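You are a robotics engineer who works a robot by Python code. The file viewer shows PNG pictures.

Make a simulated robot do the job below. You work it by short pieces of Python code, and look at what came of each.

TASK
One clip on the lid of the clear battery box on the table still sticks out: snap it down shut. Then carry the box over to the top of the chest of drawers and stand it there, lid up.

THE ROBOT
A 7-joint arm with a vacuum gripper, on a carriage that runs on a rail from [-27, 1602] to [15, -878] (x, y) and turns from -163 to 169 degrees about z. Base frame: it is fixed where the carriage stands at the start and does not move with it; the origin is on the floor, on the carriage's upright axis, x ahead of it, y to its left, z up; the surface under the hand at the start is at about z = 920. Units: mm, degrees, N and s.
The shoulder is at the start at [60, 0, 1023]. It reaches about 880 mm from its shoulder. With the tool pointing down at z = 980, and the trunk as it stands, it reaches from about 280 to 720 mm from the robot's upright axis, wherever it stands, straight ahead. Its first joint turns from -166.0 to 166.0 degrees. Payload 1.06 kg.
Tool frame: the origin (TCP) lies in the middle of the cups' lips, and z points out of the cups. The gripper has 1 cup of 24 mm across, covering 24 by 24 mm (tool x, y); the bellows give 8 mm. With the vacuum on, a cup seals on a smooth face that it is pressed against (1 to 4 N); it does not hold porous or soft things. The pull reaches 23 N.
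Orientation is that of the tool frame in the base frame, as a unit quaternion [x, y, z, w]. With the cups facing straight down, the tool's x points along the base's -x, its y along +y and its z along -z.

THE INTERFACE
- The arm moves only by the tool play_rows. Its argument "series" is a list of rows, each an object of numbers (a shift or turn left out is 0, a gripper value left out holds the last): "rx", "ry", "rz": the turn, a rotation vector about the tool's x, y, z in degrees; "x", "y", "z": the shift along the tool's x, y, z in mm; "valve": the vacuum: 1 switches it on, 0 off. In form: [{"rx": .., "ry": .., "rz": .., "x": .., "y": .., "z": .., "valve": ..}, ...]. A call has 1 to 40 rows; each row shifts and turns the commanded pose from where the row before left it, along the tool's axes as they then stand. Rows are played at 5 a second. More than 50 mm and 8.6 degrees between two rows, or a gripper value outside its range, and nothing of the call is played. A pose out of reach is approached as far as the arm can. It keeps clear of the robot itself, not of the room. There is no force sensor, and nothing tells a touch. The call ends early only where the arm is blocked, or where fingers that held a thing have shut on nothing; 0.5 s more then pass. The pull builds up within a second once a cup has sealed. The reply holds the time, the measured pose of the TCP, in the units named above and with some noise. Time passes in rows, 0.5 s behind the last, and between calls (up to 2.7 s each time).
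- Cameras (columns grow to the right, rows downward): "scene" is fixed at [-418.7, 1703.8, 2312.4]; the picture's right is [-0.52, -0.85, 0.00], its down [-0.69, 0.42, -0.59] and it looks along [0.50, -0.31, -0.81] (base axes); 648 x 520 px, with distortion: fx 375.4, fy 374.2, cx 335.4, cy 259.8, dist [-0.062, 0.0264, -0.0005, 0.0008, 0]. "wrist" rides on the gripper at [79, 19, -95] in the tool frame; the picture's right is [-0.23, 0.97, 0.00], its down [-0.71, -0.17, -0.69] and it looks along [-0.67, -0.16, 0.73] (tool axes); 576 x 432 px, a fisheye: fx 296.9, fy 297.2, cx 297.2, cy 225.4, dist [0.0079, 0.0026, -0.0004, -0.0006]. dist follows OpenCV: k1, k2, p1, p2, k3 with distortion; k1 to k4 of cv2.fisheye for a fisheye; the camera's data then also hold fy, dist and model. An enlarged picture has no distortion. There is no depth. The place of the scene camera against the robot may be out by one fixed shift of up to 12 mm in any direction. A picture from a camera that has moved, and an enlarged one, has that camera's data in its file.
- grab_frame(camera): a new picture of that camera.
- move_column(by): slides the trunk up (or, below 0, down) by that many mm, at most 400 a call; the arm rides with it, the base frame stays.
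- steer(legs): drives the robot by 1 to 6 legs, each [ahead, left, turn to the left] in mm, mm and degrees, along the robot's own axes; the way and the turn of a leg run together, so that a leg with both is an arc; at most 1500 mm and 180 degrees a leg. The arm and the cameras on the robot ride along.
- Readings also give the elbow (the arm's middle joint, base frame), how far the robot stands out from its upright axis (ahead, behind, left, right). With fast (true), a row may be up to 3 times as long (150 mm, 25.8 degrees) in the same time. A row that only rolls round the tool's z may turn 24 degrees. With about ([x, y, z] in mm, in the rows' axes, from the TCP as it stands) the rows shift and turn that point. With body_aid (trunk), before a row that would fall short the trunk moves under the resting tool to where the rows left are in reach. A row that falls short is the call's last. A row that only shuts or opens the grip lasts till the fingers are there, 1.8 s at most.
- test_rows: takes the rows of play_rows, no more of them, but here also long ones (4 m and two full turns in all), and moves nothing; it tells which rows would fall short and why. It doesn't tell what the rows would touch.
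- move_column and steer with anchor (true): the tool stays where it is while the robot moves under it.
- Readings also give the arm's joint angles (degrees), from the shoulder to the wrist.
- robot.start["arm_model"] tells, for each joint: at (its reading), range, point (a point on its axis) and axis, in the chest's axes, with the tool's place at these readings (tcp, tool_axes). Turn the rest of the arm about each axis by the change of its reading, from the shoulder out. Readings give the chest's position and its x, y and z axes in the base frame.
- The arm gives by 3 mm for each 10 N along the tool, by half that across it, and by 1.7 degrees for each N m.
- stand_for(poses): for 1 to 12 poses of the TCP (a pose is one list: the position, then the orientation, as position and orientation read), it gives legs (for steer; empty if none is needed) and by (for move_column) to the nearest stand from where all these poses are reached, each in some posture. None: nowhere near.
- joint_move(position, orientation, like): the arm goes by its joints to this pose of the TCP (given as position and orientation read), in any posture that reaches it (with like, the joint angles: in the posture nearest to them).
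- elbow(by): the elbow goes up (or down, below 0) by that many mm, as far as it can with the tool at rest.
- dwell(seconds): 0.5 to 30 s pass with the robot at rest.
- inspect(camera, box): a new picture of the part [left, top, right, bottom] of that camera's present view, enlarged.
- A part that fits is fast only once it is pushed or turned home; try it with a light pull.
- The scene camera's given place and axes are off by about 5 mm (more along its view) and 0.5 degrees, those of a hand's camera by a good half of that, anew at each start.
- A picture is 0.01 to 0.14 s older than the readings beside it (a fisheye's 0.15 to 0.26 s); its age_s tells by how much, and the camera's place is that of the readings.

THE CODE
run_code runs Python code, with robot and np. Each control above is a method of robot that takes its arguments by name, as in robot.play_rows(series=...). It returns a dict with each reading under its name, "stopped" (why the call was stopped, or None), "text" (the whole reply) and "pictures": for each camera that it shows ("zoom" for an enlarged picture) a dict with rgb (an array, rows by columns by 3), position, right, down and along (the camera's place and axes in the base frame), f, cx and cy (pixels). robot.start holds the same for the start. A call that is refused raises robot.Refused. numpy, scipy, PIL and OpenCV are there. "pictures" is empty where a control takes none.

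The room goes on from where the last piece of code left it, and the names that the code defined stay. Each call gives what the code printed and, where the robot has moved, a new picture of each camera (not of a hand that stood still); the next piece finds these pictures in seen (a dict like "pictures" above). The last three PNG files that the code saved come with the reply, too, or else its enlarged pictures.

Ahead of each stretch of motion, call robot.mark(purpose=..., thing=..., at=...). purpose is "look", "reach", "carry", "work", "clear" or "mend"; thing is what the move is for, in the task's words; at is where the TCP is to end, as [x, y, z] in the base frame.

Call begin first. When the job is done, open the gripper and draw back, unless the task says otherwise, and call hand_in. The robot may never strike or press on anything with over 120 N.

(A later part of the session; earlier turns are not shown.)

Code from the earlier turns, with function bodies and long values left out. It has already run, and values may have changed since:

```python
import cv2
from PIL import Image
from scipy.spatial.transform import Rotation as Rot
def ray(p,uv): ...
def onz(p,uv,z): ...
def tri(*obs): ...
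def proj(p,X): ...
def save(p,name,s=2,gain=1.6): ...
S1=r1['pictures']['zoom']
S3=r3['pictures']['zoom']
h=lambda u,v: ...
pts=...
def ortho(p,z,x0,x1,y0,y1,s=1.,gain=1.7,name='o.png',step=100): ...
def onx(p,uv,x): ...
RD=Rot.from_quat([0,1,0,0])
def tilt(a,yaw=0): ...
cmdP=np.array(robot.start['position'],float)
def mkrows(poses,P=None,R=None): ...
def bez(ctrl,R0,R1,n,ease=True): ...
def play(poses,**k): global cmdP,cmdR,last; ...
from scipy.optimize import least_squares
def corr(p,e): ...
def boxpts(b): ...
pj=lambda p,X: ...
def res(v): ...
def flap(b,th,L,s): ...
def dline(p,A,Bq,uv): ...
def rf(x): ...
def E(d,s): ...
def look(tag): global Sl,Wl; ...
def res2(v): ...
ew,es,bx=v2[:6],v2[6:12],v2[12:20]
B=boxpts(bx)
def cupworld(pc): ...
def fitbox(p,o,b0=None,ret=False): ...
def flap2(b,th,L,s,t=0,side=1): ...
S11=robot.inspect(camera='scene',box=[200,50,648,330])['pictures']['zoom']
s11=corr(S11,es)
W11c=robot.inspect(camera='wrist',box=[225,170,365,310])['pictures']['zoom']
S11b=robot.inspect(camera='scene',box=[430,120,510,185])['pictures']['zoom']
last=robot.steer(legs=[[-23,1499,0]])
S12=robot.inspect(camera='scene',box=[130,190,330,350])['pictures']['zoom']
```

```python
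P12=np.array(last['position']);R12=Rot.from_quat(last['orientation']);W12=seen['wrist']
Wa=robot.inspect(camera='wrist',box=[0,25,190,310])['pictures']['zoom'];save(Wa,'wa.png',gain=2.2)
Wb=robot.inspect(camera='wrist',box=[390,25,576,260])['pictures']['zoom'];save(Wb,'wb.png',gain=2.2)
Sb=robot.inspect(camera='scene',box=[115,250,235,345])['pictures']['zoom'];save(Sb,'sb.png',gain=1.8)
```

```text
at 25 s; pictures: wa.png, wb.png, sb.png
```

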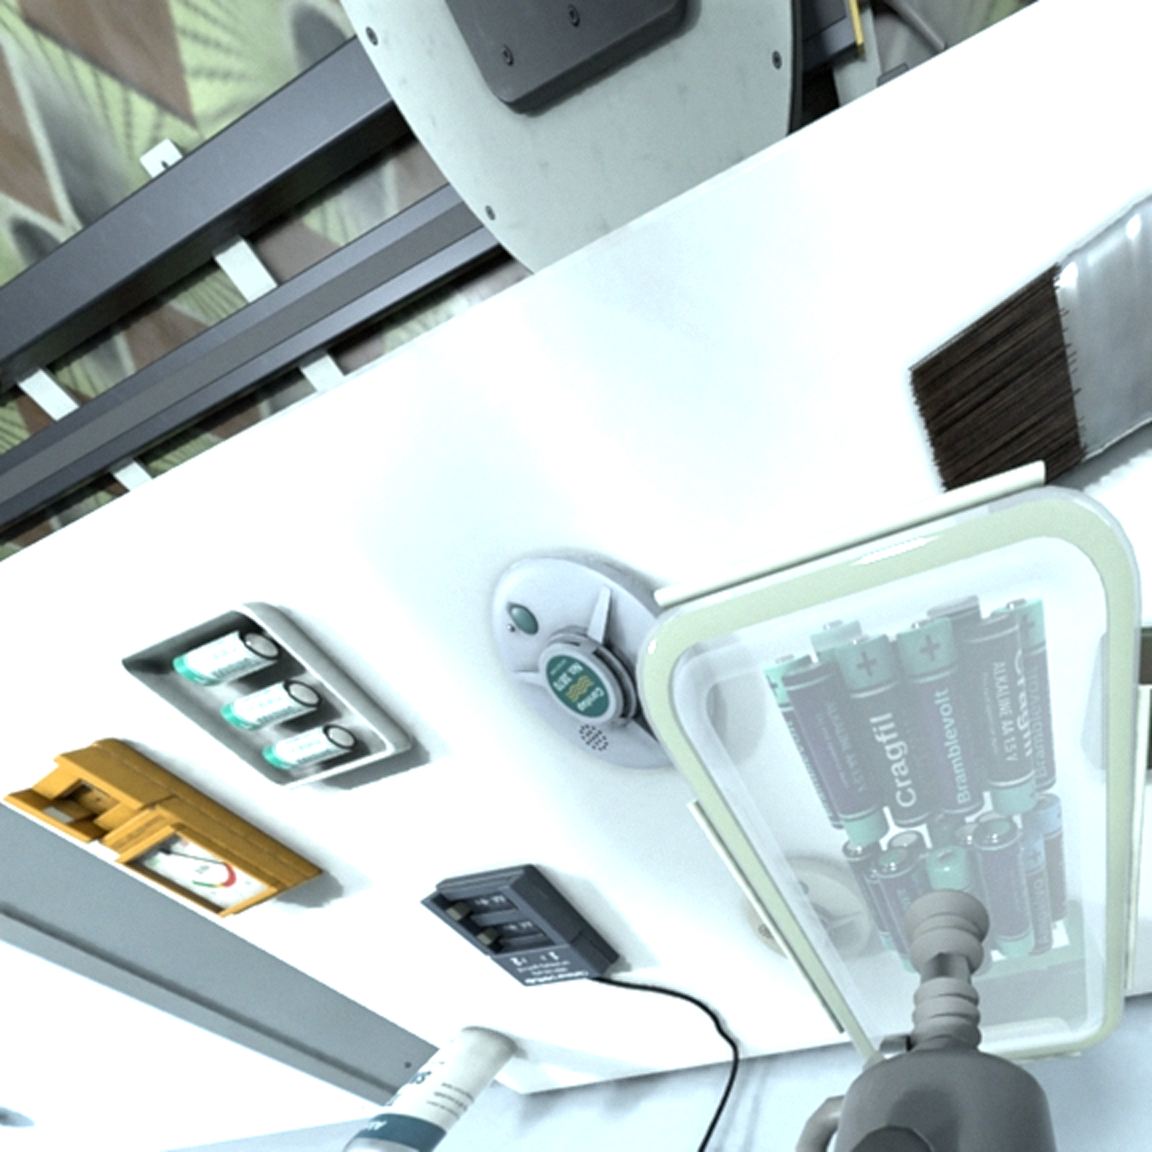

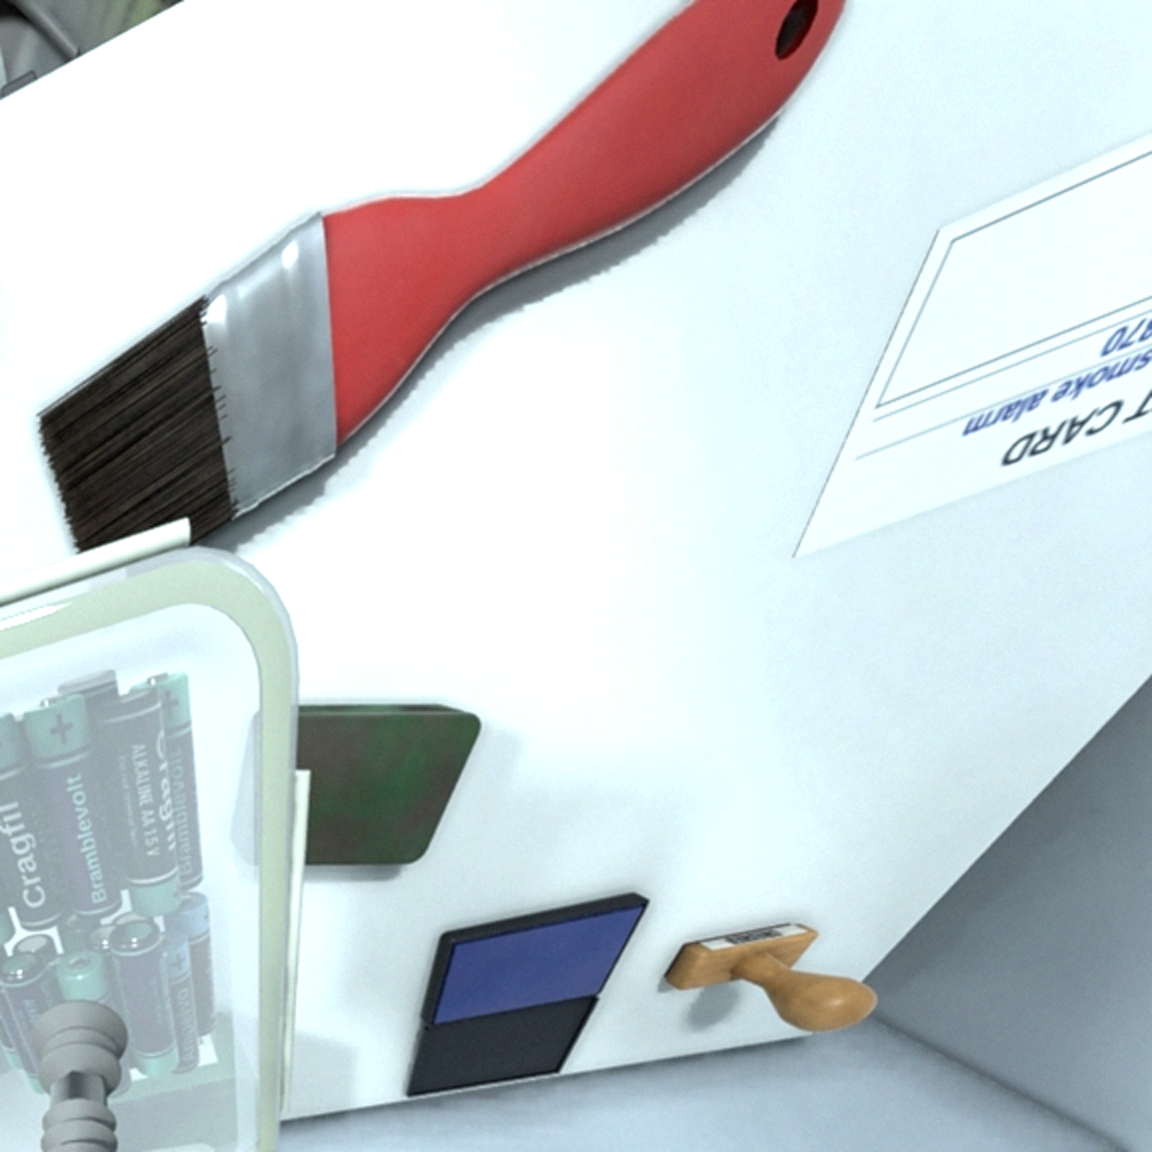

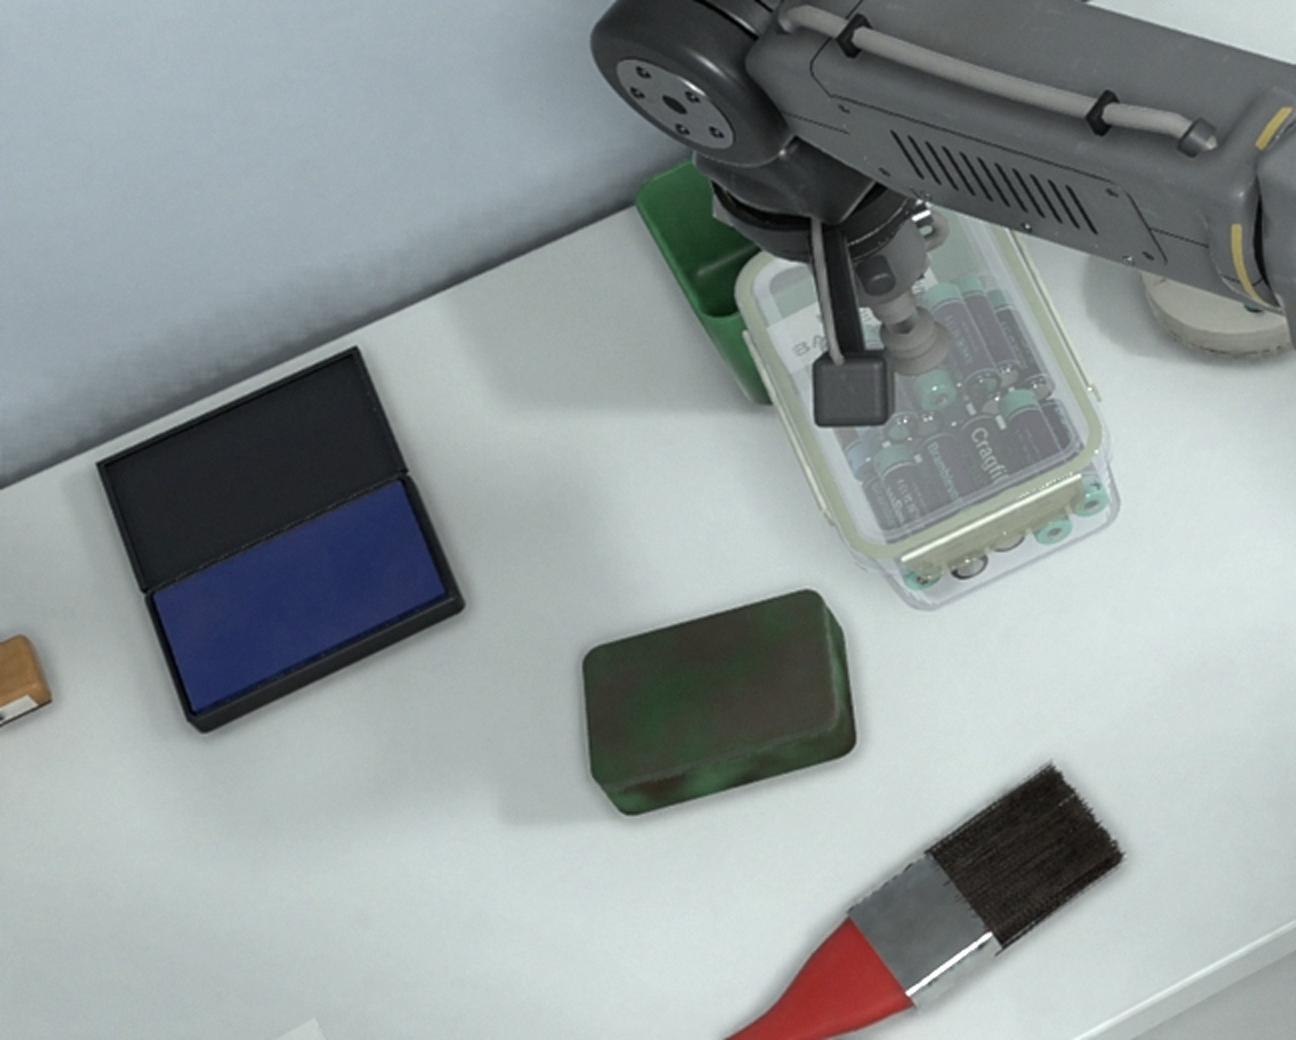

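```python
oa={'near-y':(659,598),'near+y':(1044,470),'opp-x':(692,803),'opp+x':(840,1032),'open+x':(1136,988)}
b0=bx.copy();b0[:3]=P12-[0,0,2]
b12,n12=fitbox(Wa,oa,b0);B12=boxpts(b12)
obs=[('card1',Wb,(795,557),Sb,(314,1020),1),('card2',Wb,(940,230),S3,(361,747),1),('ink1',Wb,(408,1094),Sb,(359,347),0),('ink2',Wb,(560,1072),Sb,(96,463),0),
('ferr',Wb,(323,214),Sb,(912,1003),0),('btn',Wa,(522,618),S3,(832,494),0),('lab',Wa,(578,686),S3,(802,471),0),('hole',Wb,(797,28),S3,(449,737),0)]
def res3(x):
    e,n,zt=x[:6],x[6:12],x[12];X=x[13:13+24].reshape(-1,3);Cn=x[37:45].reshape(4,2);r=[]
    for (k,w,uw,s,us,fl),Xi in zip(obs,X):
        r+=list((pj(corr(w,ew+n),Xi)[0]-uw)/2)+list((pj(corr(s,e),Xi)[0]-us)/1.5)
        if fl: r.append((Xi[2]-zt-.4)/.3)
    for k,uv in (('near-y',(1079,477)),('near+y',(902,560))): r+=list((pj(corr(Sb,e),B12[k])[0]-uv)/3)
    for k in B: r+=list((pj(corr(S1,e),B[k])[0]-pts[k][1])/6)
    C=np.c_[Cn,np.full(4,zt)] # FL FR BR BL
    for i,uv in ((0,(168,950)),(1,(1241,373)),(3,(62,540))): r+=list((pj(corr(S3,e),C[i])[0]-uv)/2)
    wa,wb=corr(Wa,ew+n),corr(Wb,ew+n)
    f1,f2=C[0]*.3+C[1]*.7,C[0]*.6+C[1]*.4
    r+=[dline(wa,f1,f2,(0,562))/2,dline(wa,f1,f2,(1040,0))/2,dline(wb,C[2]*.5+C[3]*.5,C[3],(281,1120))/2,dline(wb,C[2]*.5+C[3]*.5,C[3],(808,1037))/2,dline(corr(S3,e),C[2],C[3],(985,122))/2]
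    r+=list((pj(wa,C[2])[0]-(524,1093))/2)
    r+=list(e[:3]/8)+list(e[3:]/.5)+list(n[:3]/.7)+list(n[3:]/.2)
    return np.array(r)
x0=np.r_[es,np.zeros(6),920,np.concatenate([onz(o[3],h(*o[4]),925) for o in obs]),325,2227,349,1119,816,1130,791,2236]
s3=least_squares(res3,x0);x=s3.x;print(x[:13],np.sqrt(np.diag(np.linalg.inv(s3.jac.T@s3.jac)))[12],x[13:37].reshape(-1,3),x[37:],s3.fun,sep='\n')
es2,zt=x[:6],x[12]
im=ortho(corr(S3,es2),zt,350,800,1500,1980,s=2,step=50)
def foot(im,cx,cy): cv2.rectangle(im,(int((1980-cy-53)*2),int((800-cx-81)*2)),(int((1980-cy+53)*2),int((800-cx+81)*2)),(0,0,255),2)
foot(im,b12[0],b12[1]);Image.fromarray(im).save('o.png')
```

```text
fit [ 533.93 1743.65 1068.47    0.01    0.16   -0.05   -0.05] res [-0.95  1.44  1.4  -0.98  0.22 -0.03  1.95 -0.3  -3.34 -0.25  1.07 -0.34 -0.32]
[  0.81  -0.16  -1.33  -0.28   0.23   0.04   0.04   0.19   0.02  -0.03  -0.08   0.06 871.81]
1.6859614989814355
[[ 514.09 2053.88  872.2 ]
 [ 437.73 2046.78  872.21]
 [ 809.84 1953.18  882.33]
 [ 807.96 2063.57  884.11]
 [ 392.1  1851.92  884.35]
 [ 438.12 1554.15  901.42]
 [ 468.1  1570.92  918.88]
 [ 394.99 1969.92  887.56]]
[ 341.91 2241.65  359.2  1099.98  843.02 1100.97  823.5  2248.88]
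[ 0.28  0.3   0.22  0.12 -0.02  0.12  0.11  0.31  0.16 -0.01 -0.25  0.69 -0.02  0.29 -0.03  0.19  0.01  0.08 -0.34 -0.06 -0.31  0.03  0.07 -0.12
  0.05 -0.22  0.02 -0.04  0.01 -0.07  0.16  0.1   0.45  0.15  0.19 -0.55 -0.44  0.08 -0.15 -0.03 -0.15  0.11 -0.12  0.09  0.21 -0.01 -0.15 -0.19
  0.15  0.31 -0.06  0.12  0.47 -0.24 -0.01 -0.01 -0.05 -0.1  -0.45 -1.    0.03 -0.   -0.02  0.99  0.1   0.02  0.11  0.1  -0.02 -0.17 -0.56  0.46
  0.08  0.05  0.27  0.02 -0.17 -0.41  0.28]
at 25 s; pictures: o.png
```

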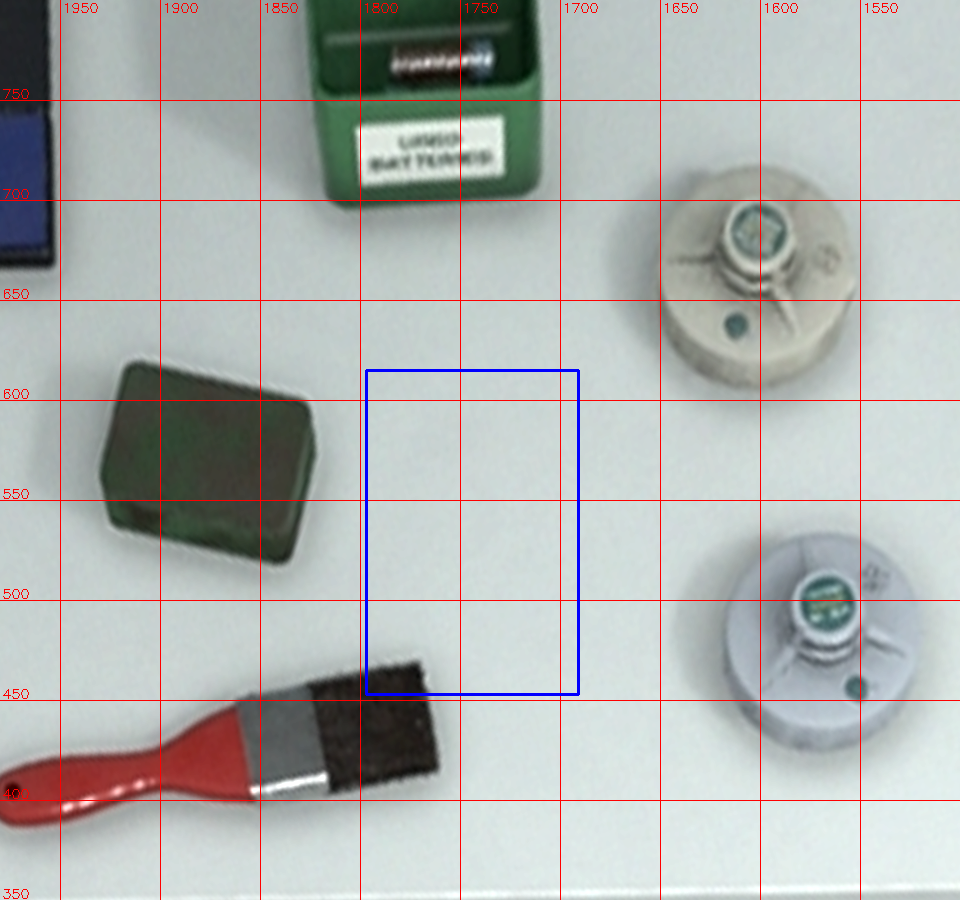

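```python
cmdP=np.array([534.0,1741.2,1075.0]);cmdR=RD
T=np.array([575,1731,931.5])
robot.mark(purpose='carry',thing='the clear battery box: stand it on the chest of drawers, lid up',at=list(T))
Wc12=robot.inspect(camera='wrist',box=[225,170,365,310])['pictures']['zoom']
pp=bez([cmdP,[572,1732,1050],[575,1731,1010],[575,1731,931.5]],RD,RD,200,ease=False)
idx=[4,14,32,56,84,112,138,159,175,185,191,195,198,200]
play([pp[i-1] for i in idx])
Wc13=robot.inspect(camera='wrist',box=[225,170,365,310])['pictures']['zoom']
save({'rgb':np.hstack([Wc12['rgb'],Wc13['rgb']])},'c.png',s=1,gain=2)
Sc=robot.inspect(camera='scene',box=[160,255,270,345])['pictures']['zoom'];save(Sc,'sc.png',gain=1.8)
Wb2=robot.inspect(camera='wrist',box=[390,25,576,330])['pictures']['zoom'];save(Wb2,'wb2.png',gain=1.8)
```

```text
t: 28.1
position: [573.7, 1730.6, 937.7]
orientation: [-0.001, 1.0, 0.001, -0.001]
joint angles: [-7.8, 45.4, 25.4, 70.7, -19.0, 68.0, 33.6]
elbow: [290.2, 1551.6, 1233.9]
joints allow a turn about the tool's z of: [160.0, -220.0]
trunk travel left (down, up): [-431.0, 159.0]
robot x, y, heading: [-25.8, 1500.7, 0.0]
stands out: [653.0, 223.0, 311.0, 2593.0]
chest position: [-25.7, 1503.0, 1023.4]
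chest axes: [[1.0, -0.0001, 0.0005], [0.0001, 1.0, 0.0002], [-0.0005, -0.0002, 1.0]]
cmd [ 575.  1731.   931.5] err [-1.3 -0.4  6.2] [-0.11  0.11 -0.11]
at 28 s; pictures: scene, wrist, c.png, sc.png, wb2.png
```

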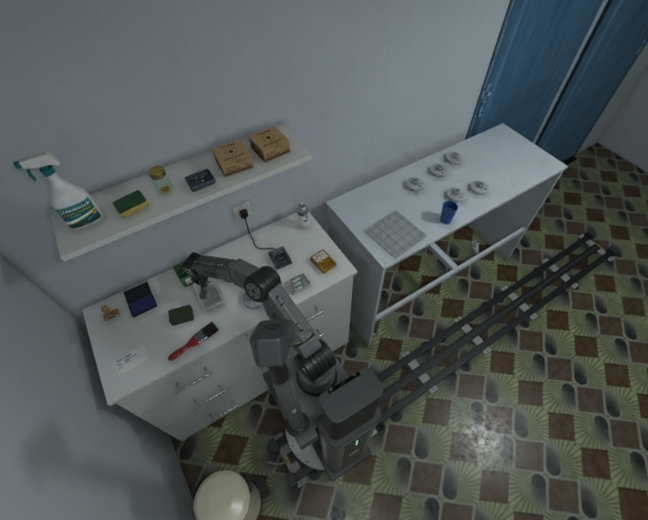

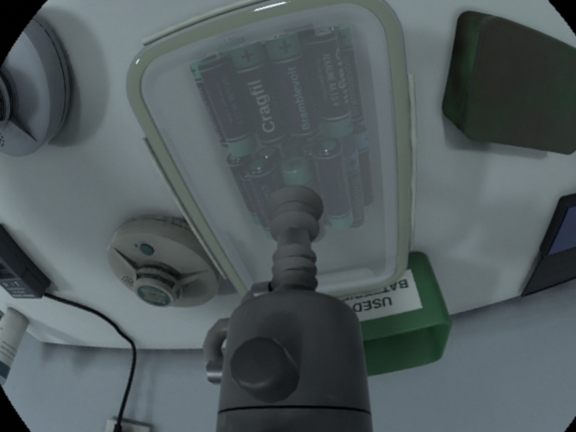

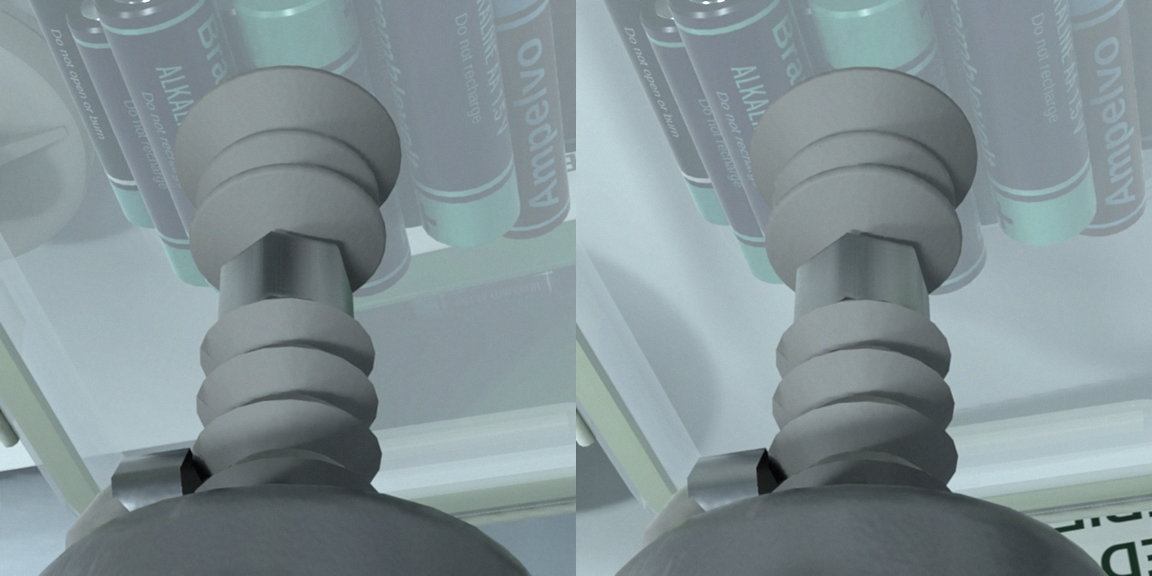

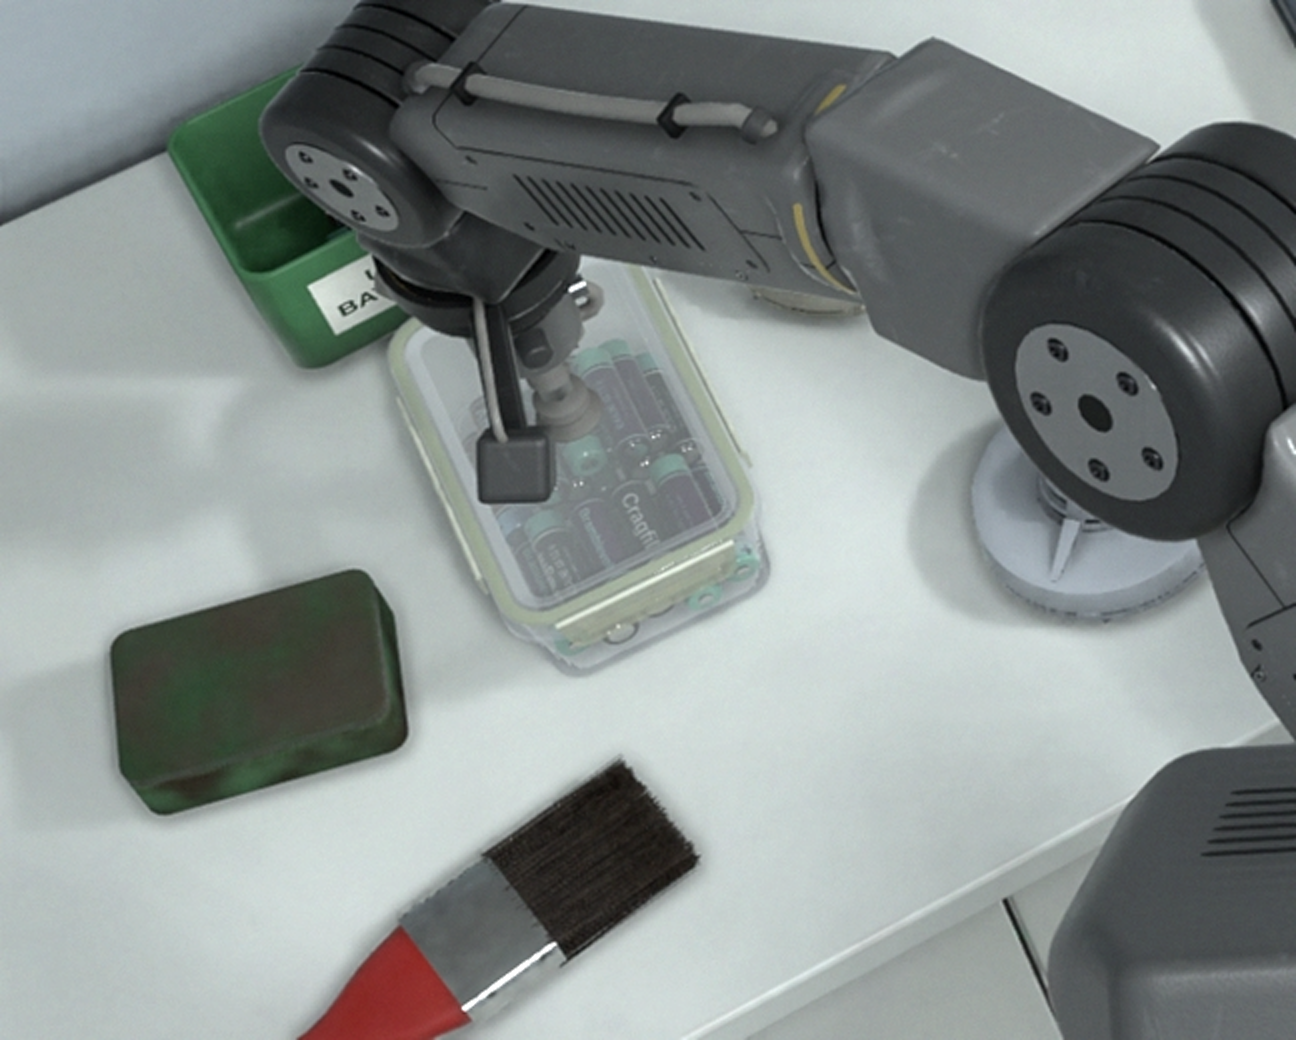

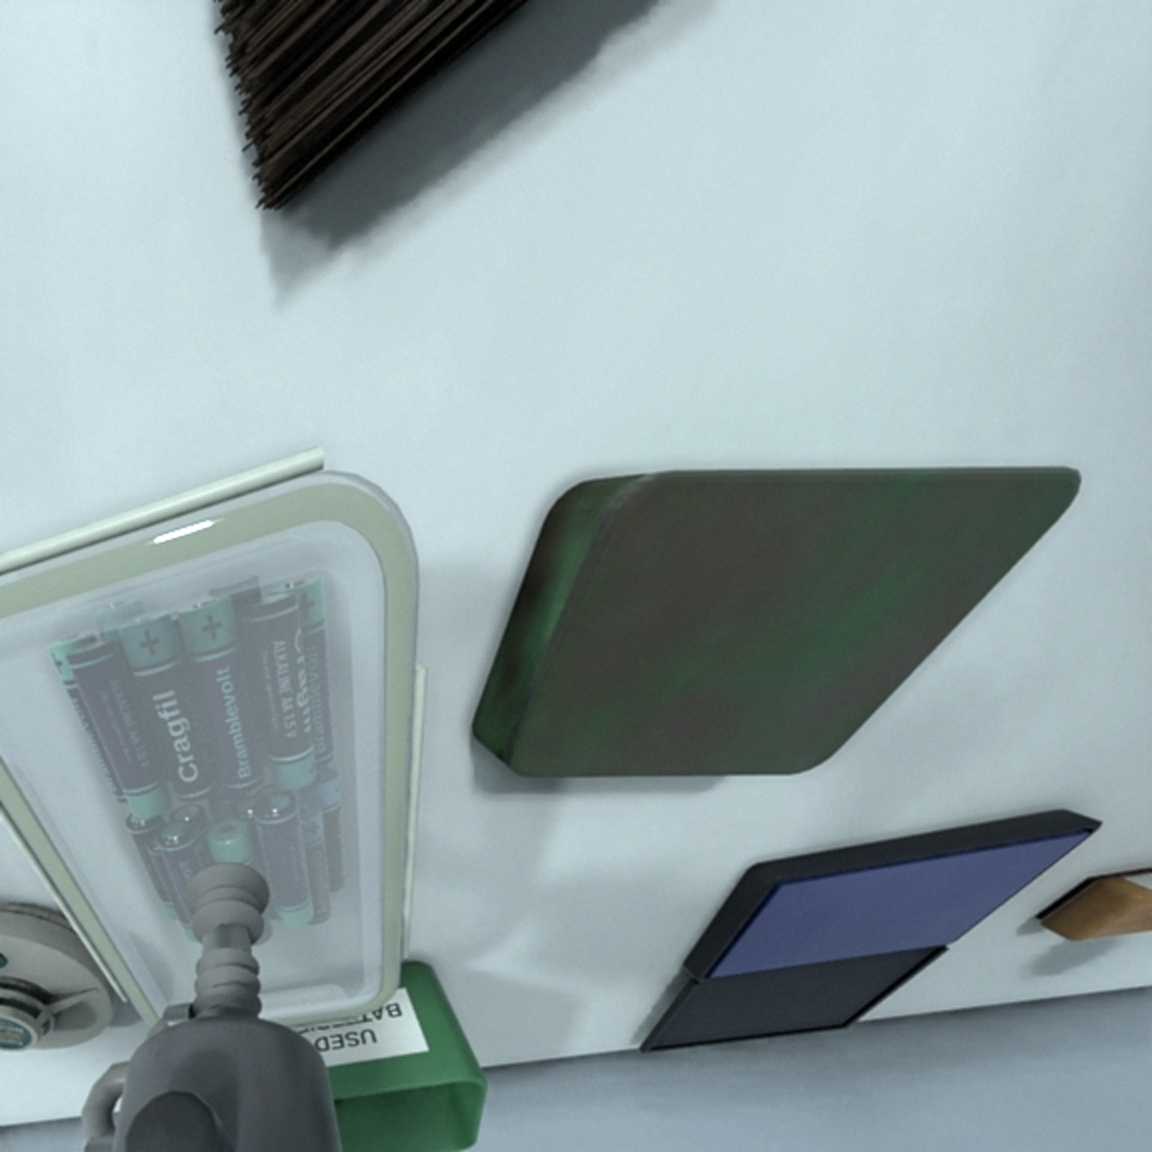

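```python
robot.mark(purpose='clear',thing='the clear battery box on the chest of drawers',at=[540,1690,1060])
pp=[(T+[0,0,dz],RD,0) for dz in (1,2,3,4,5,7,11,18)]
b=bez([T+[0,0,18],[575,1731,1010],[540,1690,1060]],RD,RD,100,ease=False)
pp+=[b[i-1] for i in (11,28,50,72,88,97,100)]
play(pp)
Sd=robot.inspect(camera='scene',box=[175,268,240,322])['pictures']['zoom'];save(Sd,'sd.png',gain=1.8)
Wd=robot.inspect(camera='wrist',box=[260,20,460,220])['pictures']['zoom'];save(Wd,'wd.png',gain=1.8)
Se=robot.inspect(camera='scene',box=[70,100,580,420])['pictures']['zoom'];save(Se,'se.png',gain=1.7)
```

```text
t: 31.4
position: [540.0, 1689.6, 1058.6]
orientation: [-0.001, 1.0, 0.002, 0.001]
joint angles: [-1.0, 31.0, 29.2, 73.9, -14.7, 78.7, 29.5]
elbow: [233.8, 1523.5, 1290.4]
joints allow a turn about the tool's z of: [150.0, -220.0]
trunk travel left (down, up): [-431.0, 159.0]
robot x, y, heading: [-25.8, 1500.7, 0.0]
stands out: [617.0, 223.0, 311.0, 2593.0]
chest position: [-25.2, 1503.2, 1022.9]
chest axes: [[1.0, 0.0, 0.0], [0.0, 1.0, 0.0], [0.0, 0.0, 1.0]]
cmd [ 540. 1690. 1060.] err [ 0.  -0.4 -1.4] [-0.23 -0.11 -0.11]
at 31 s; pictures: scene, wrist, sd.png, wd.png, se.png
```

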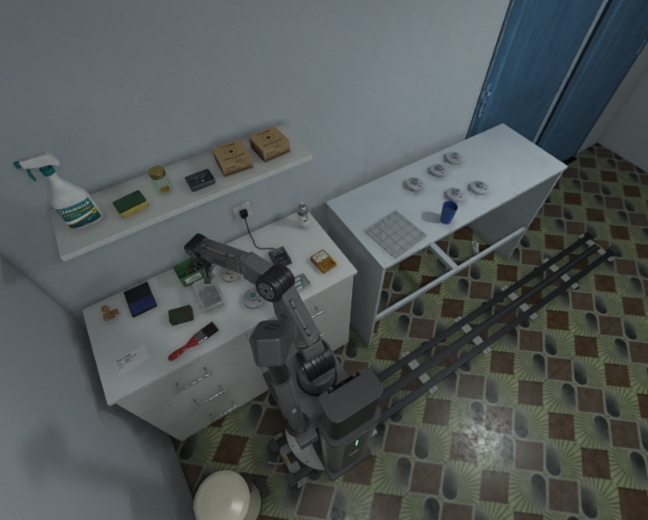

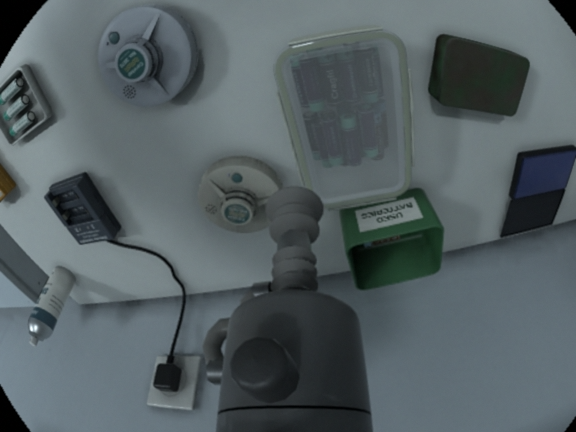

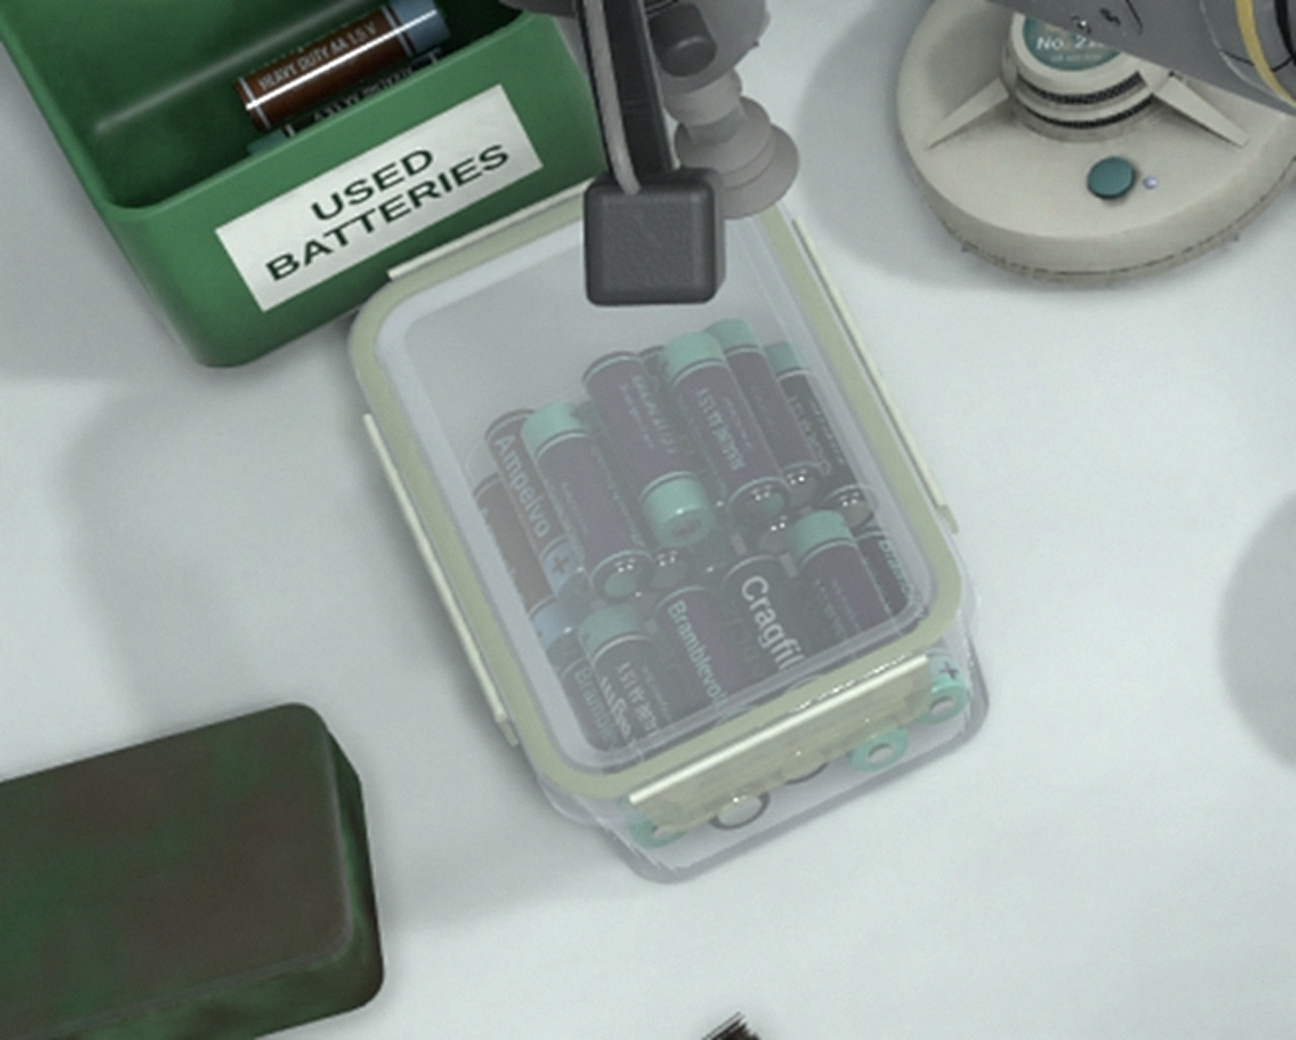

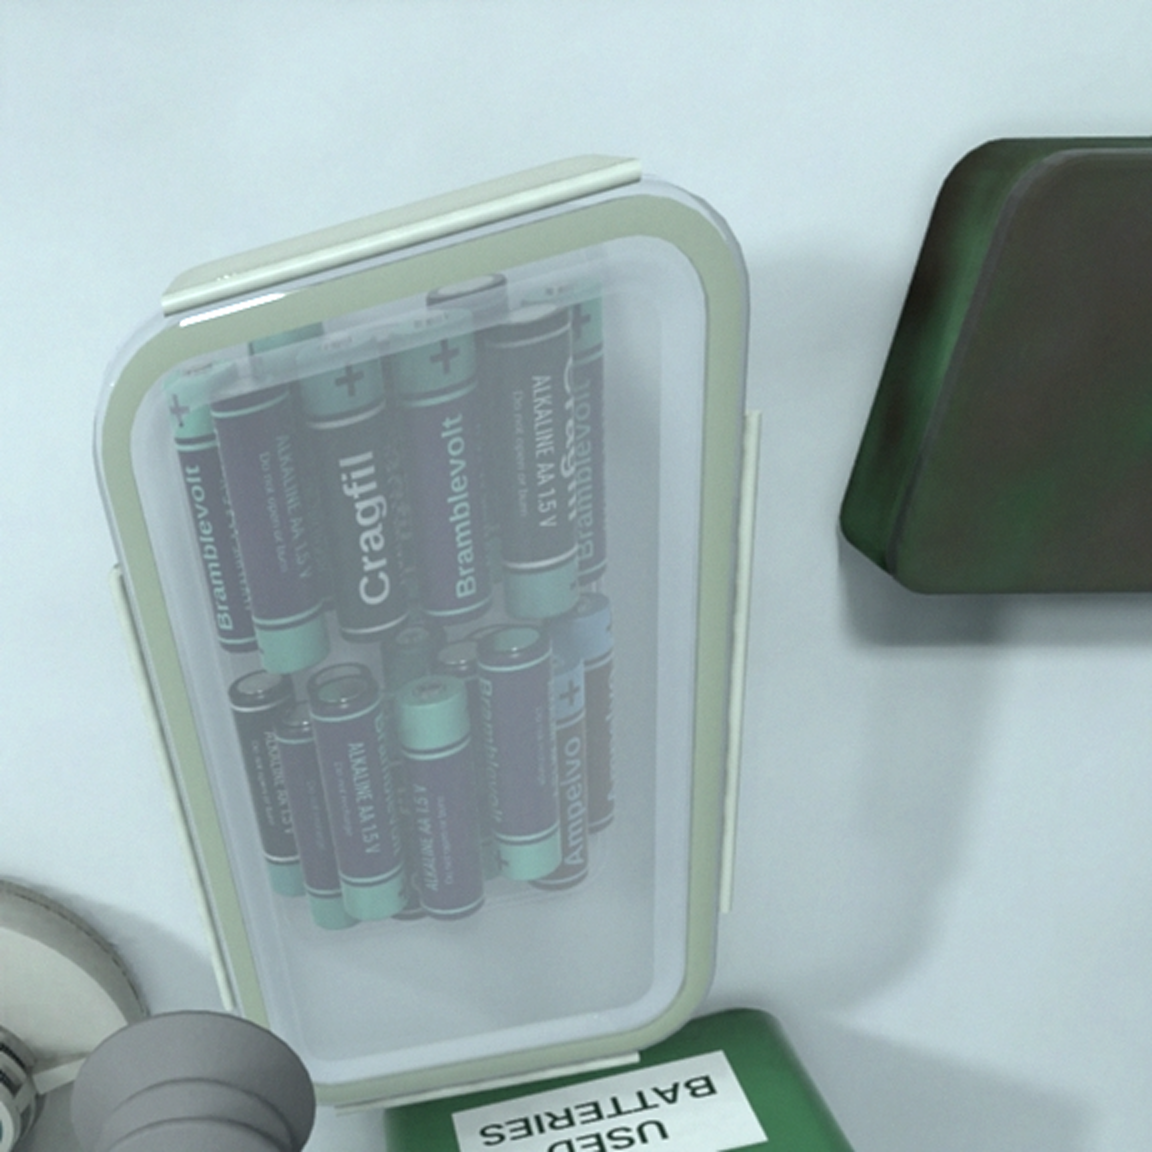

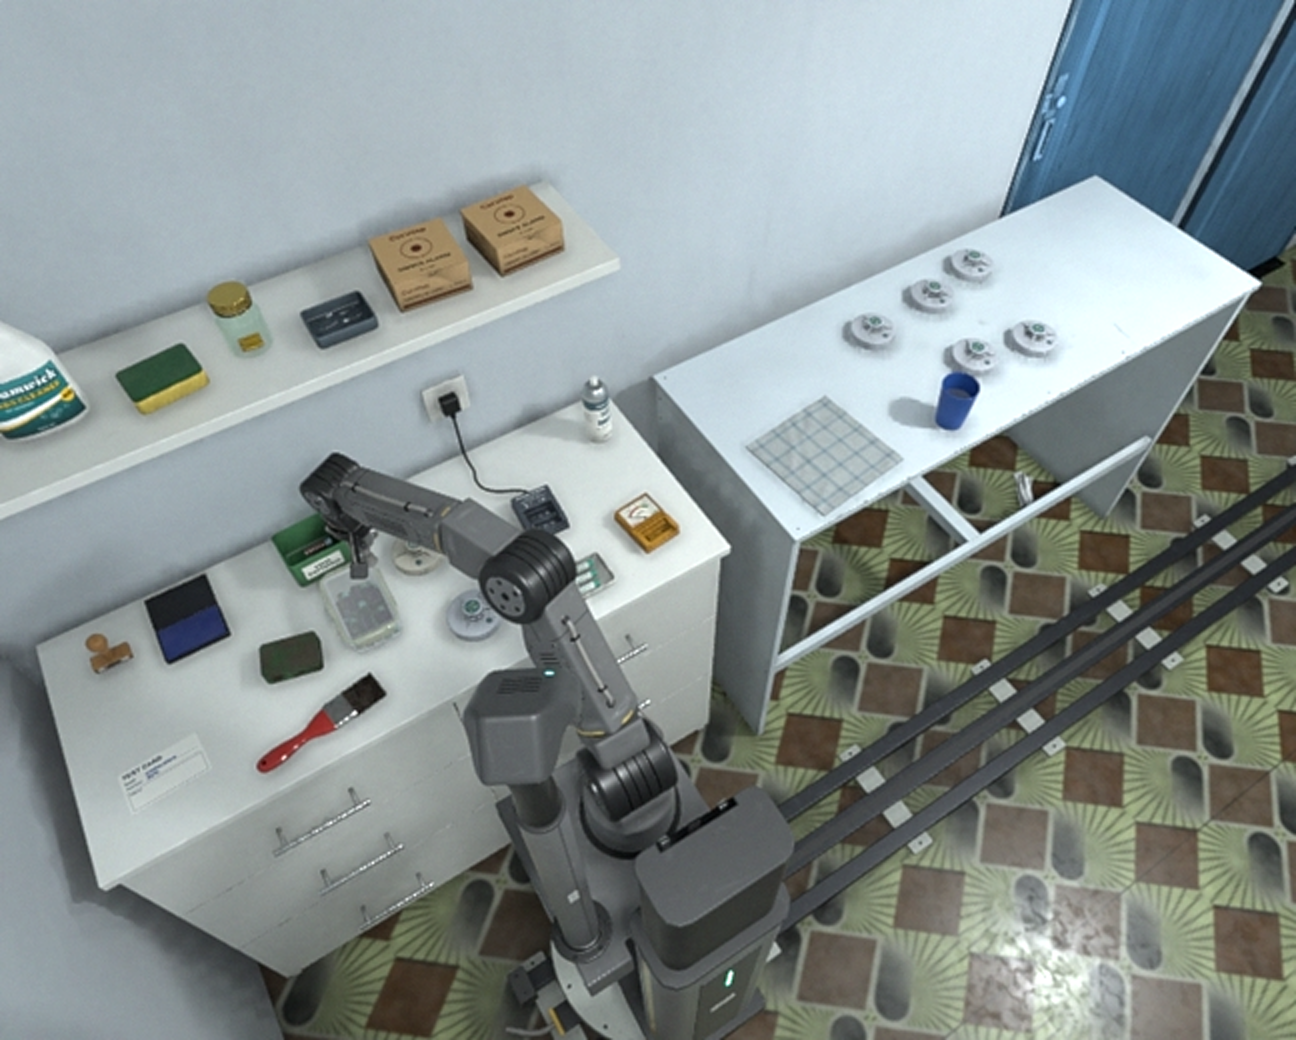

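Request:
hand_in()

```text
Handed in.
```

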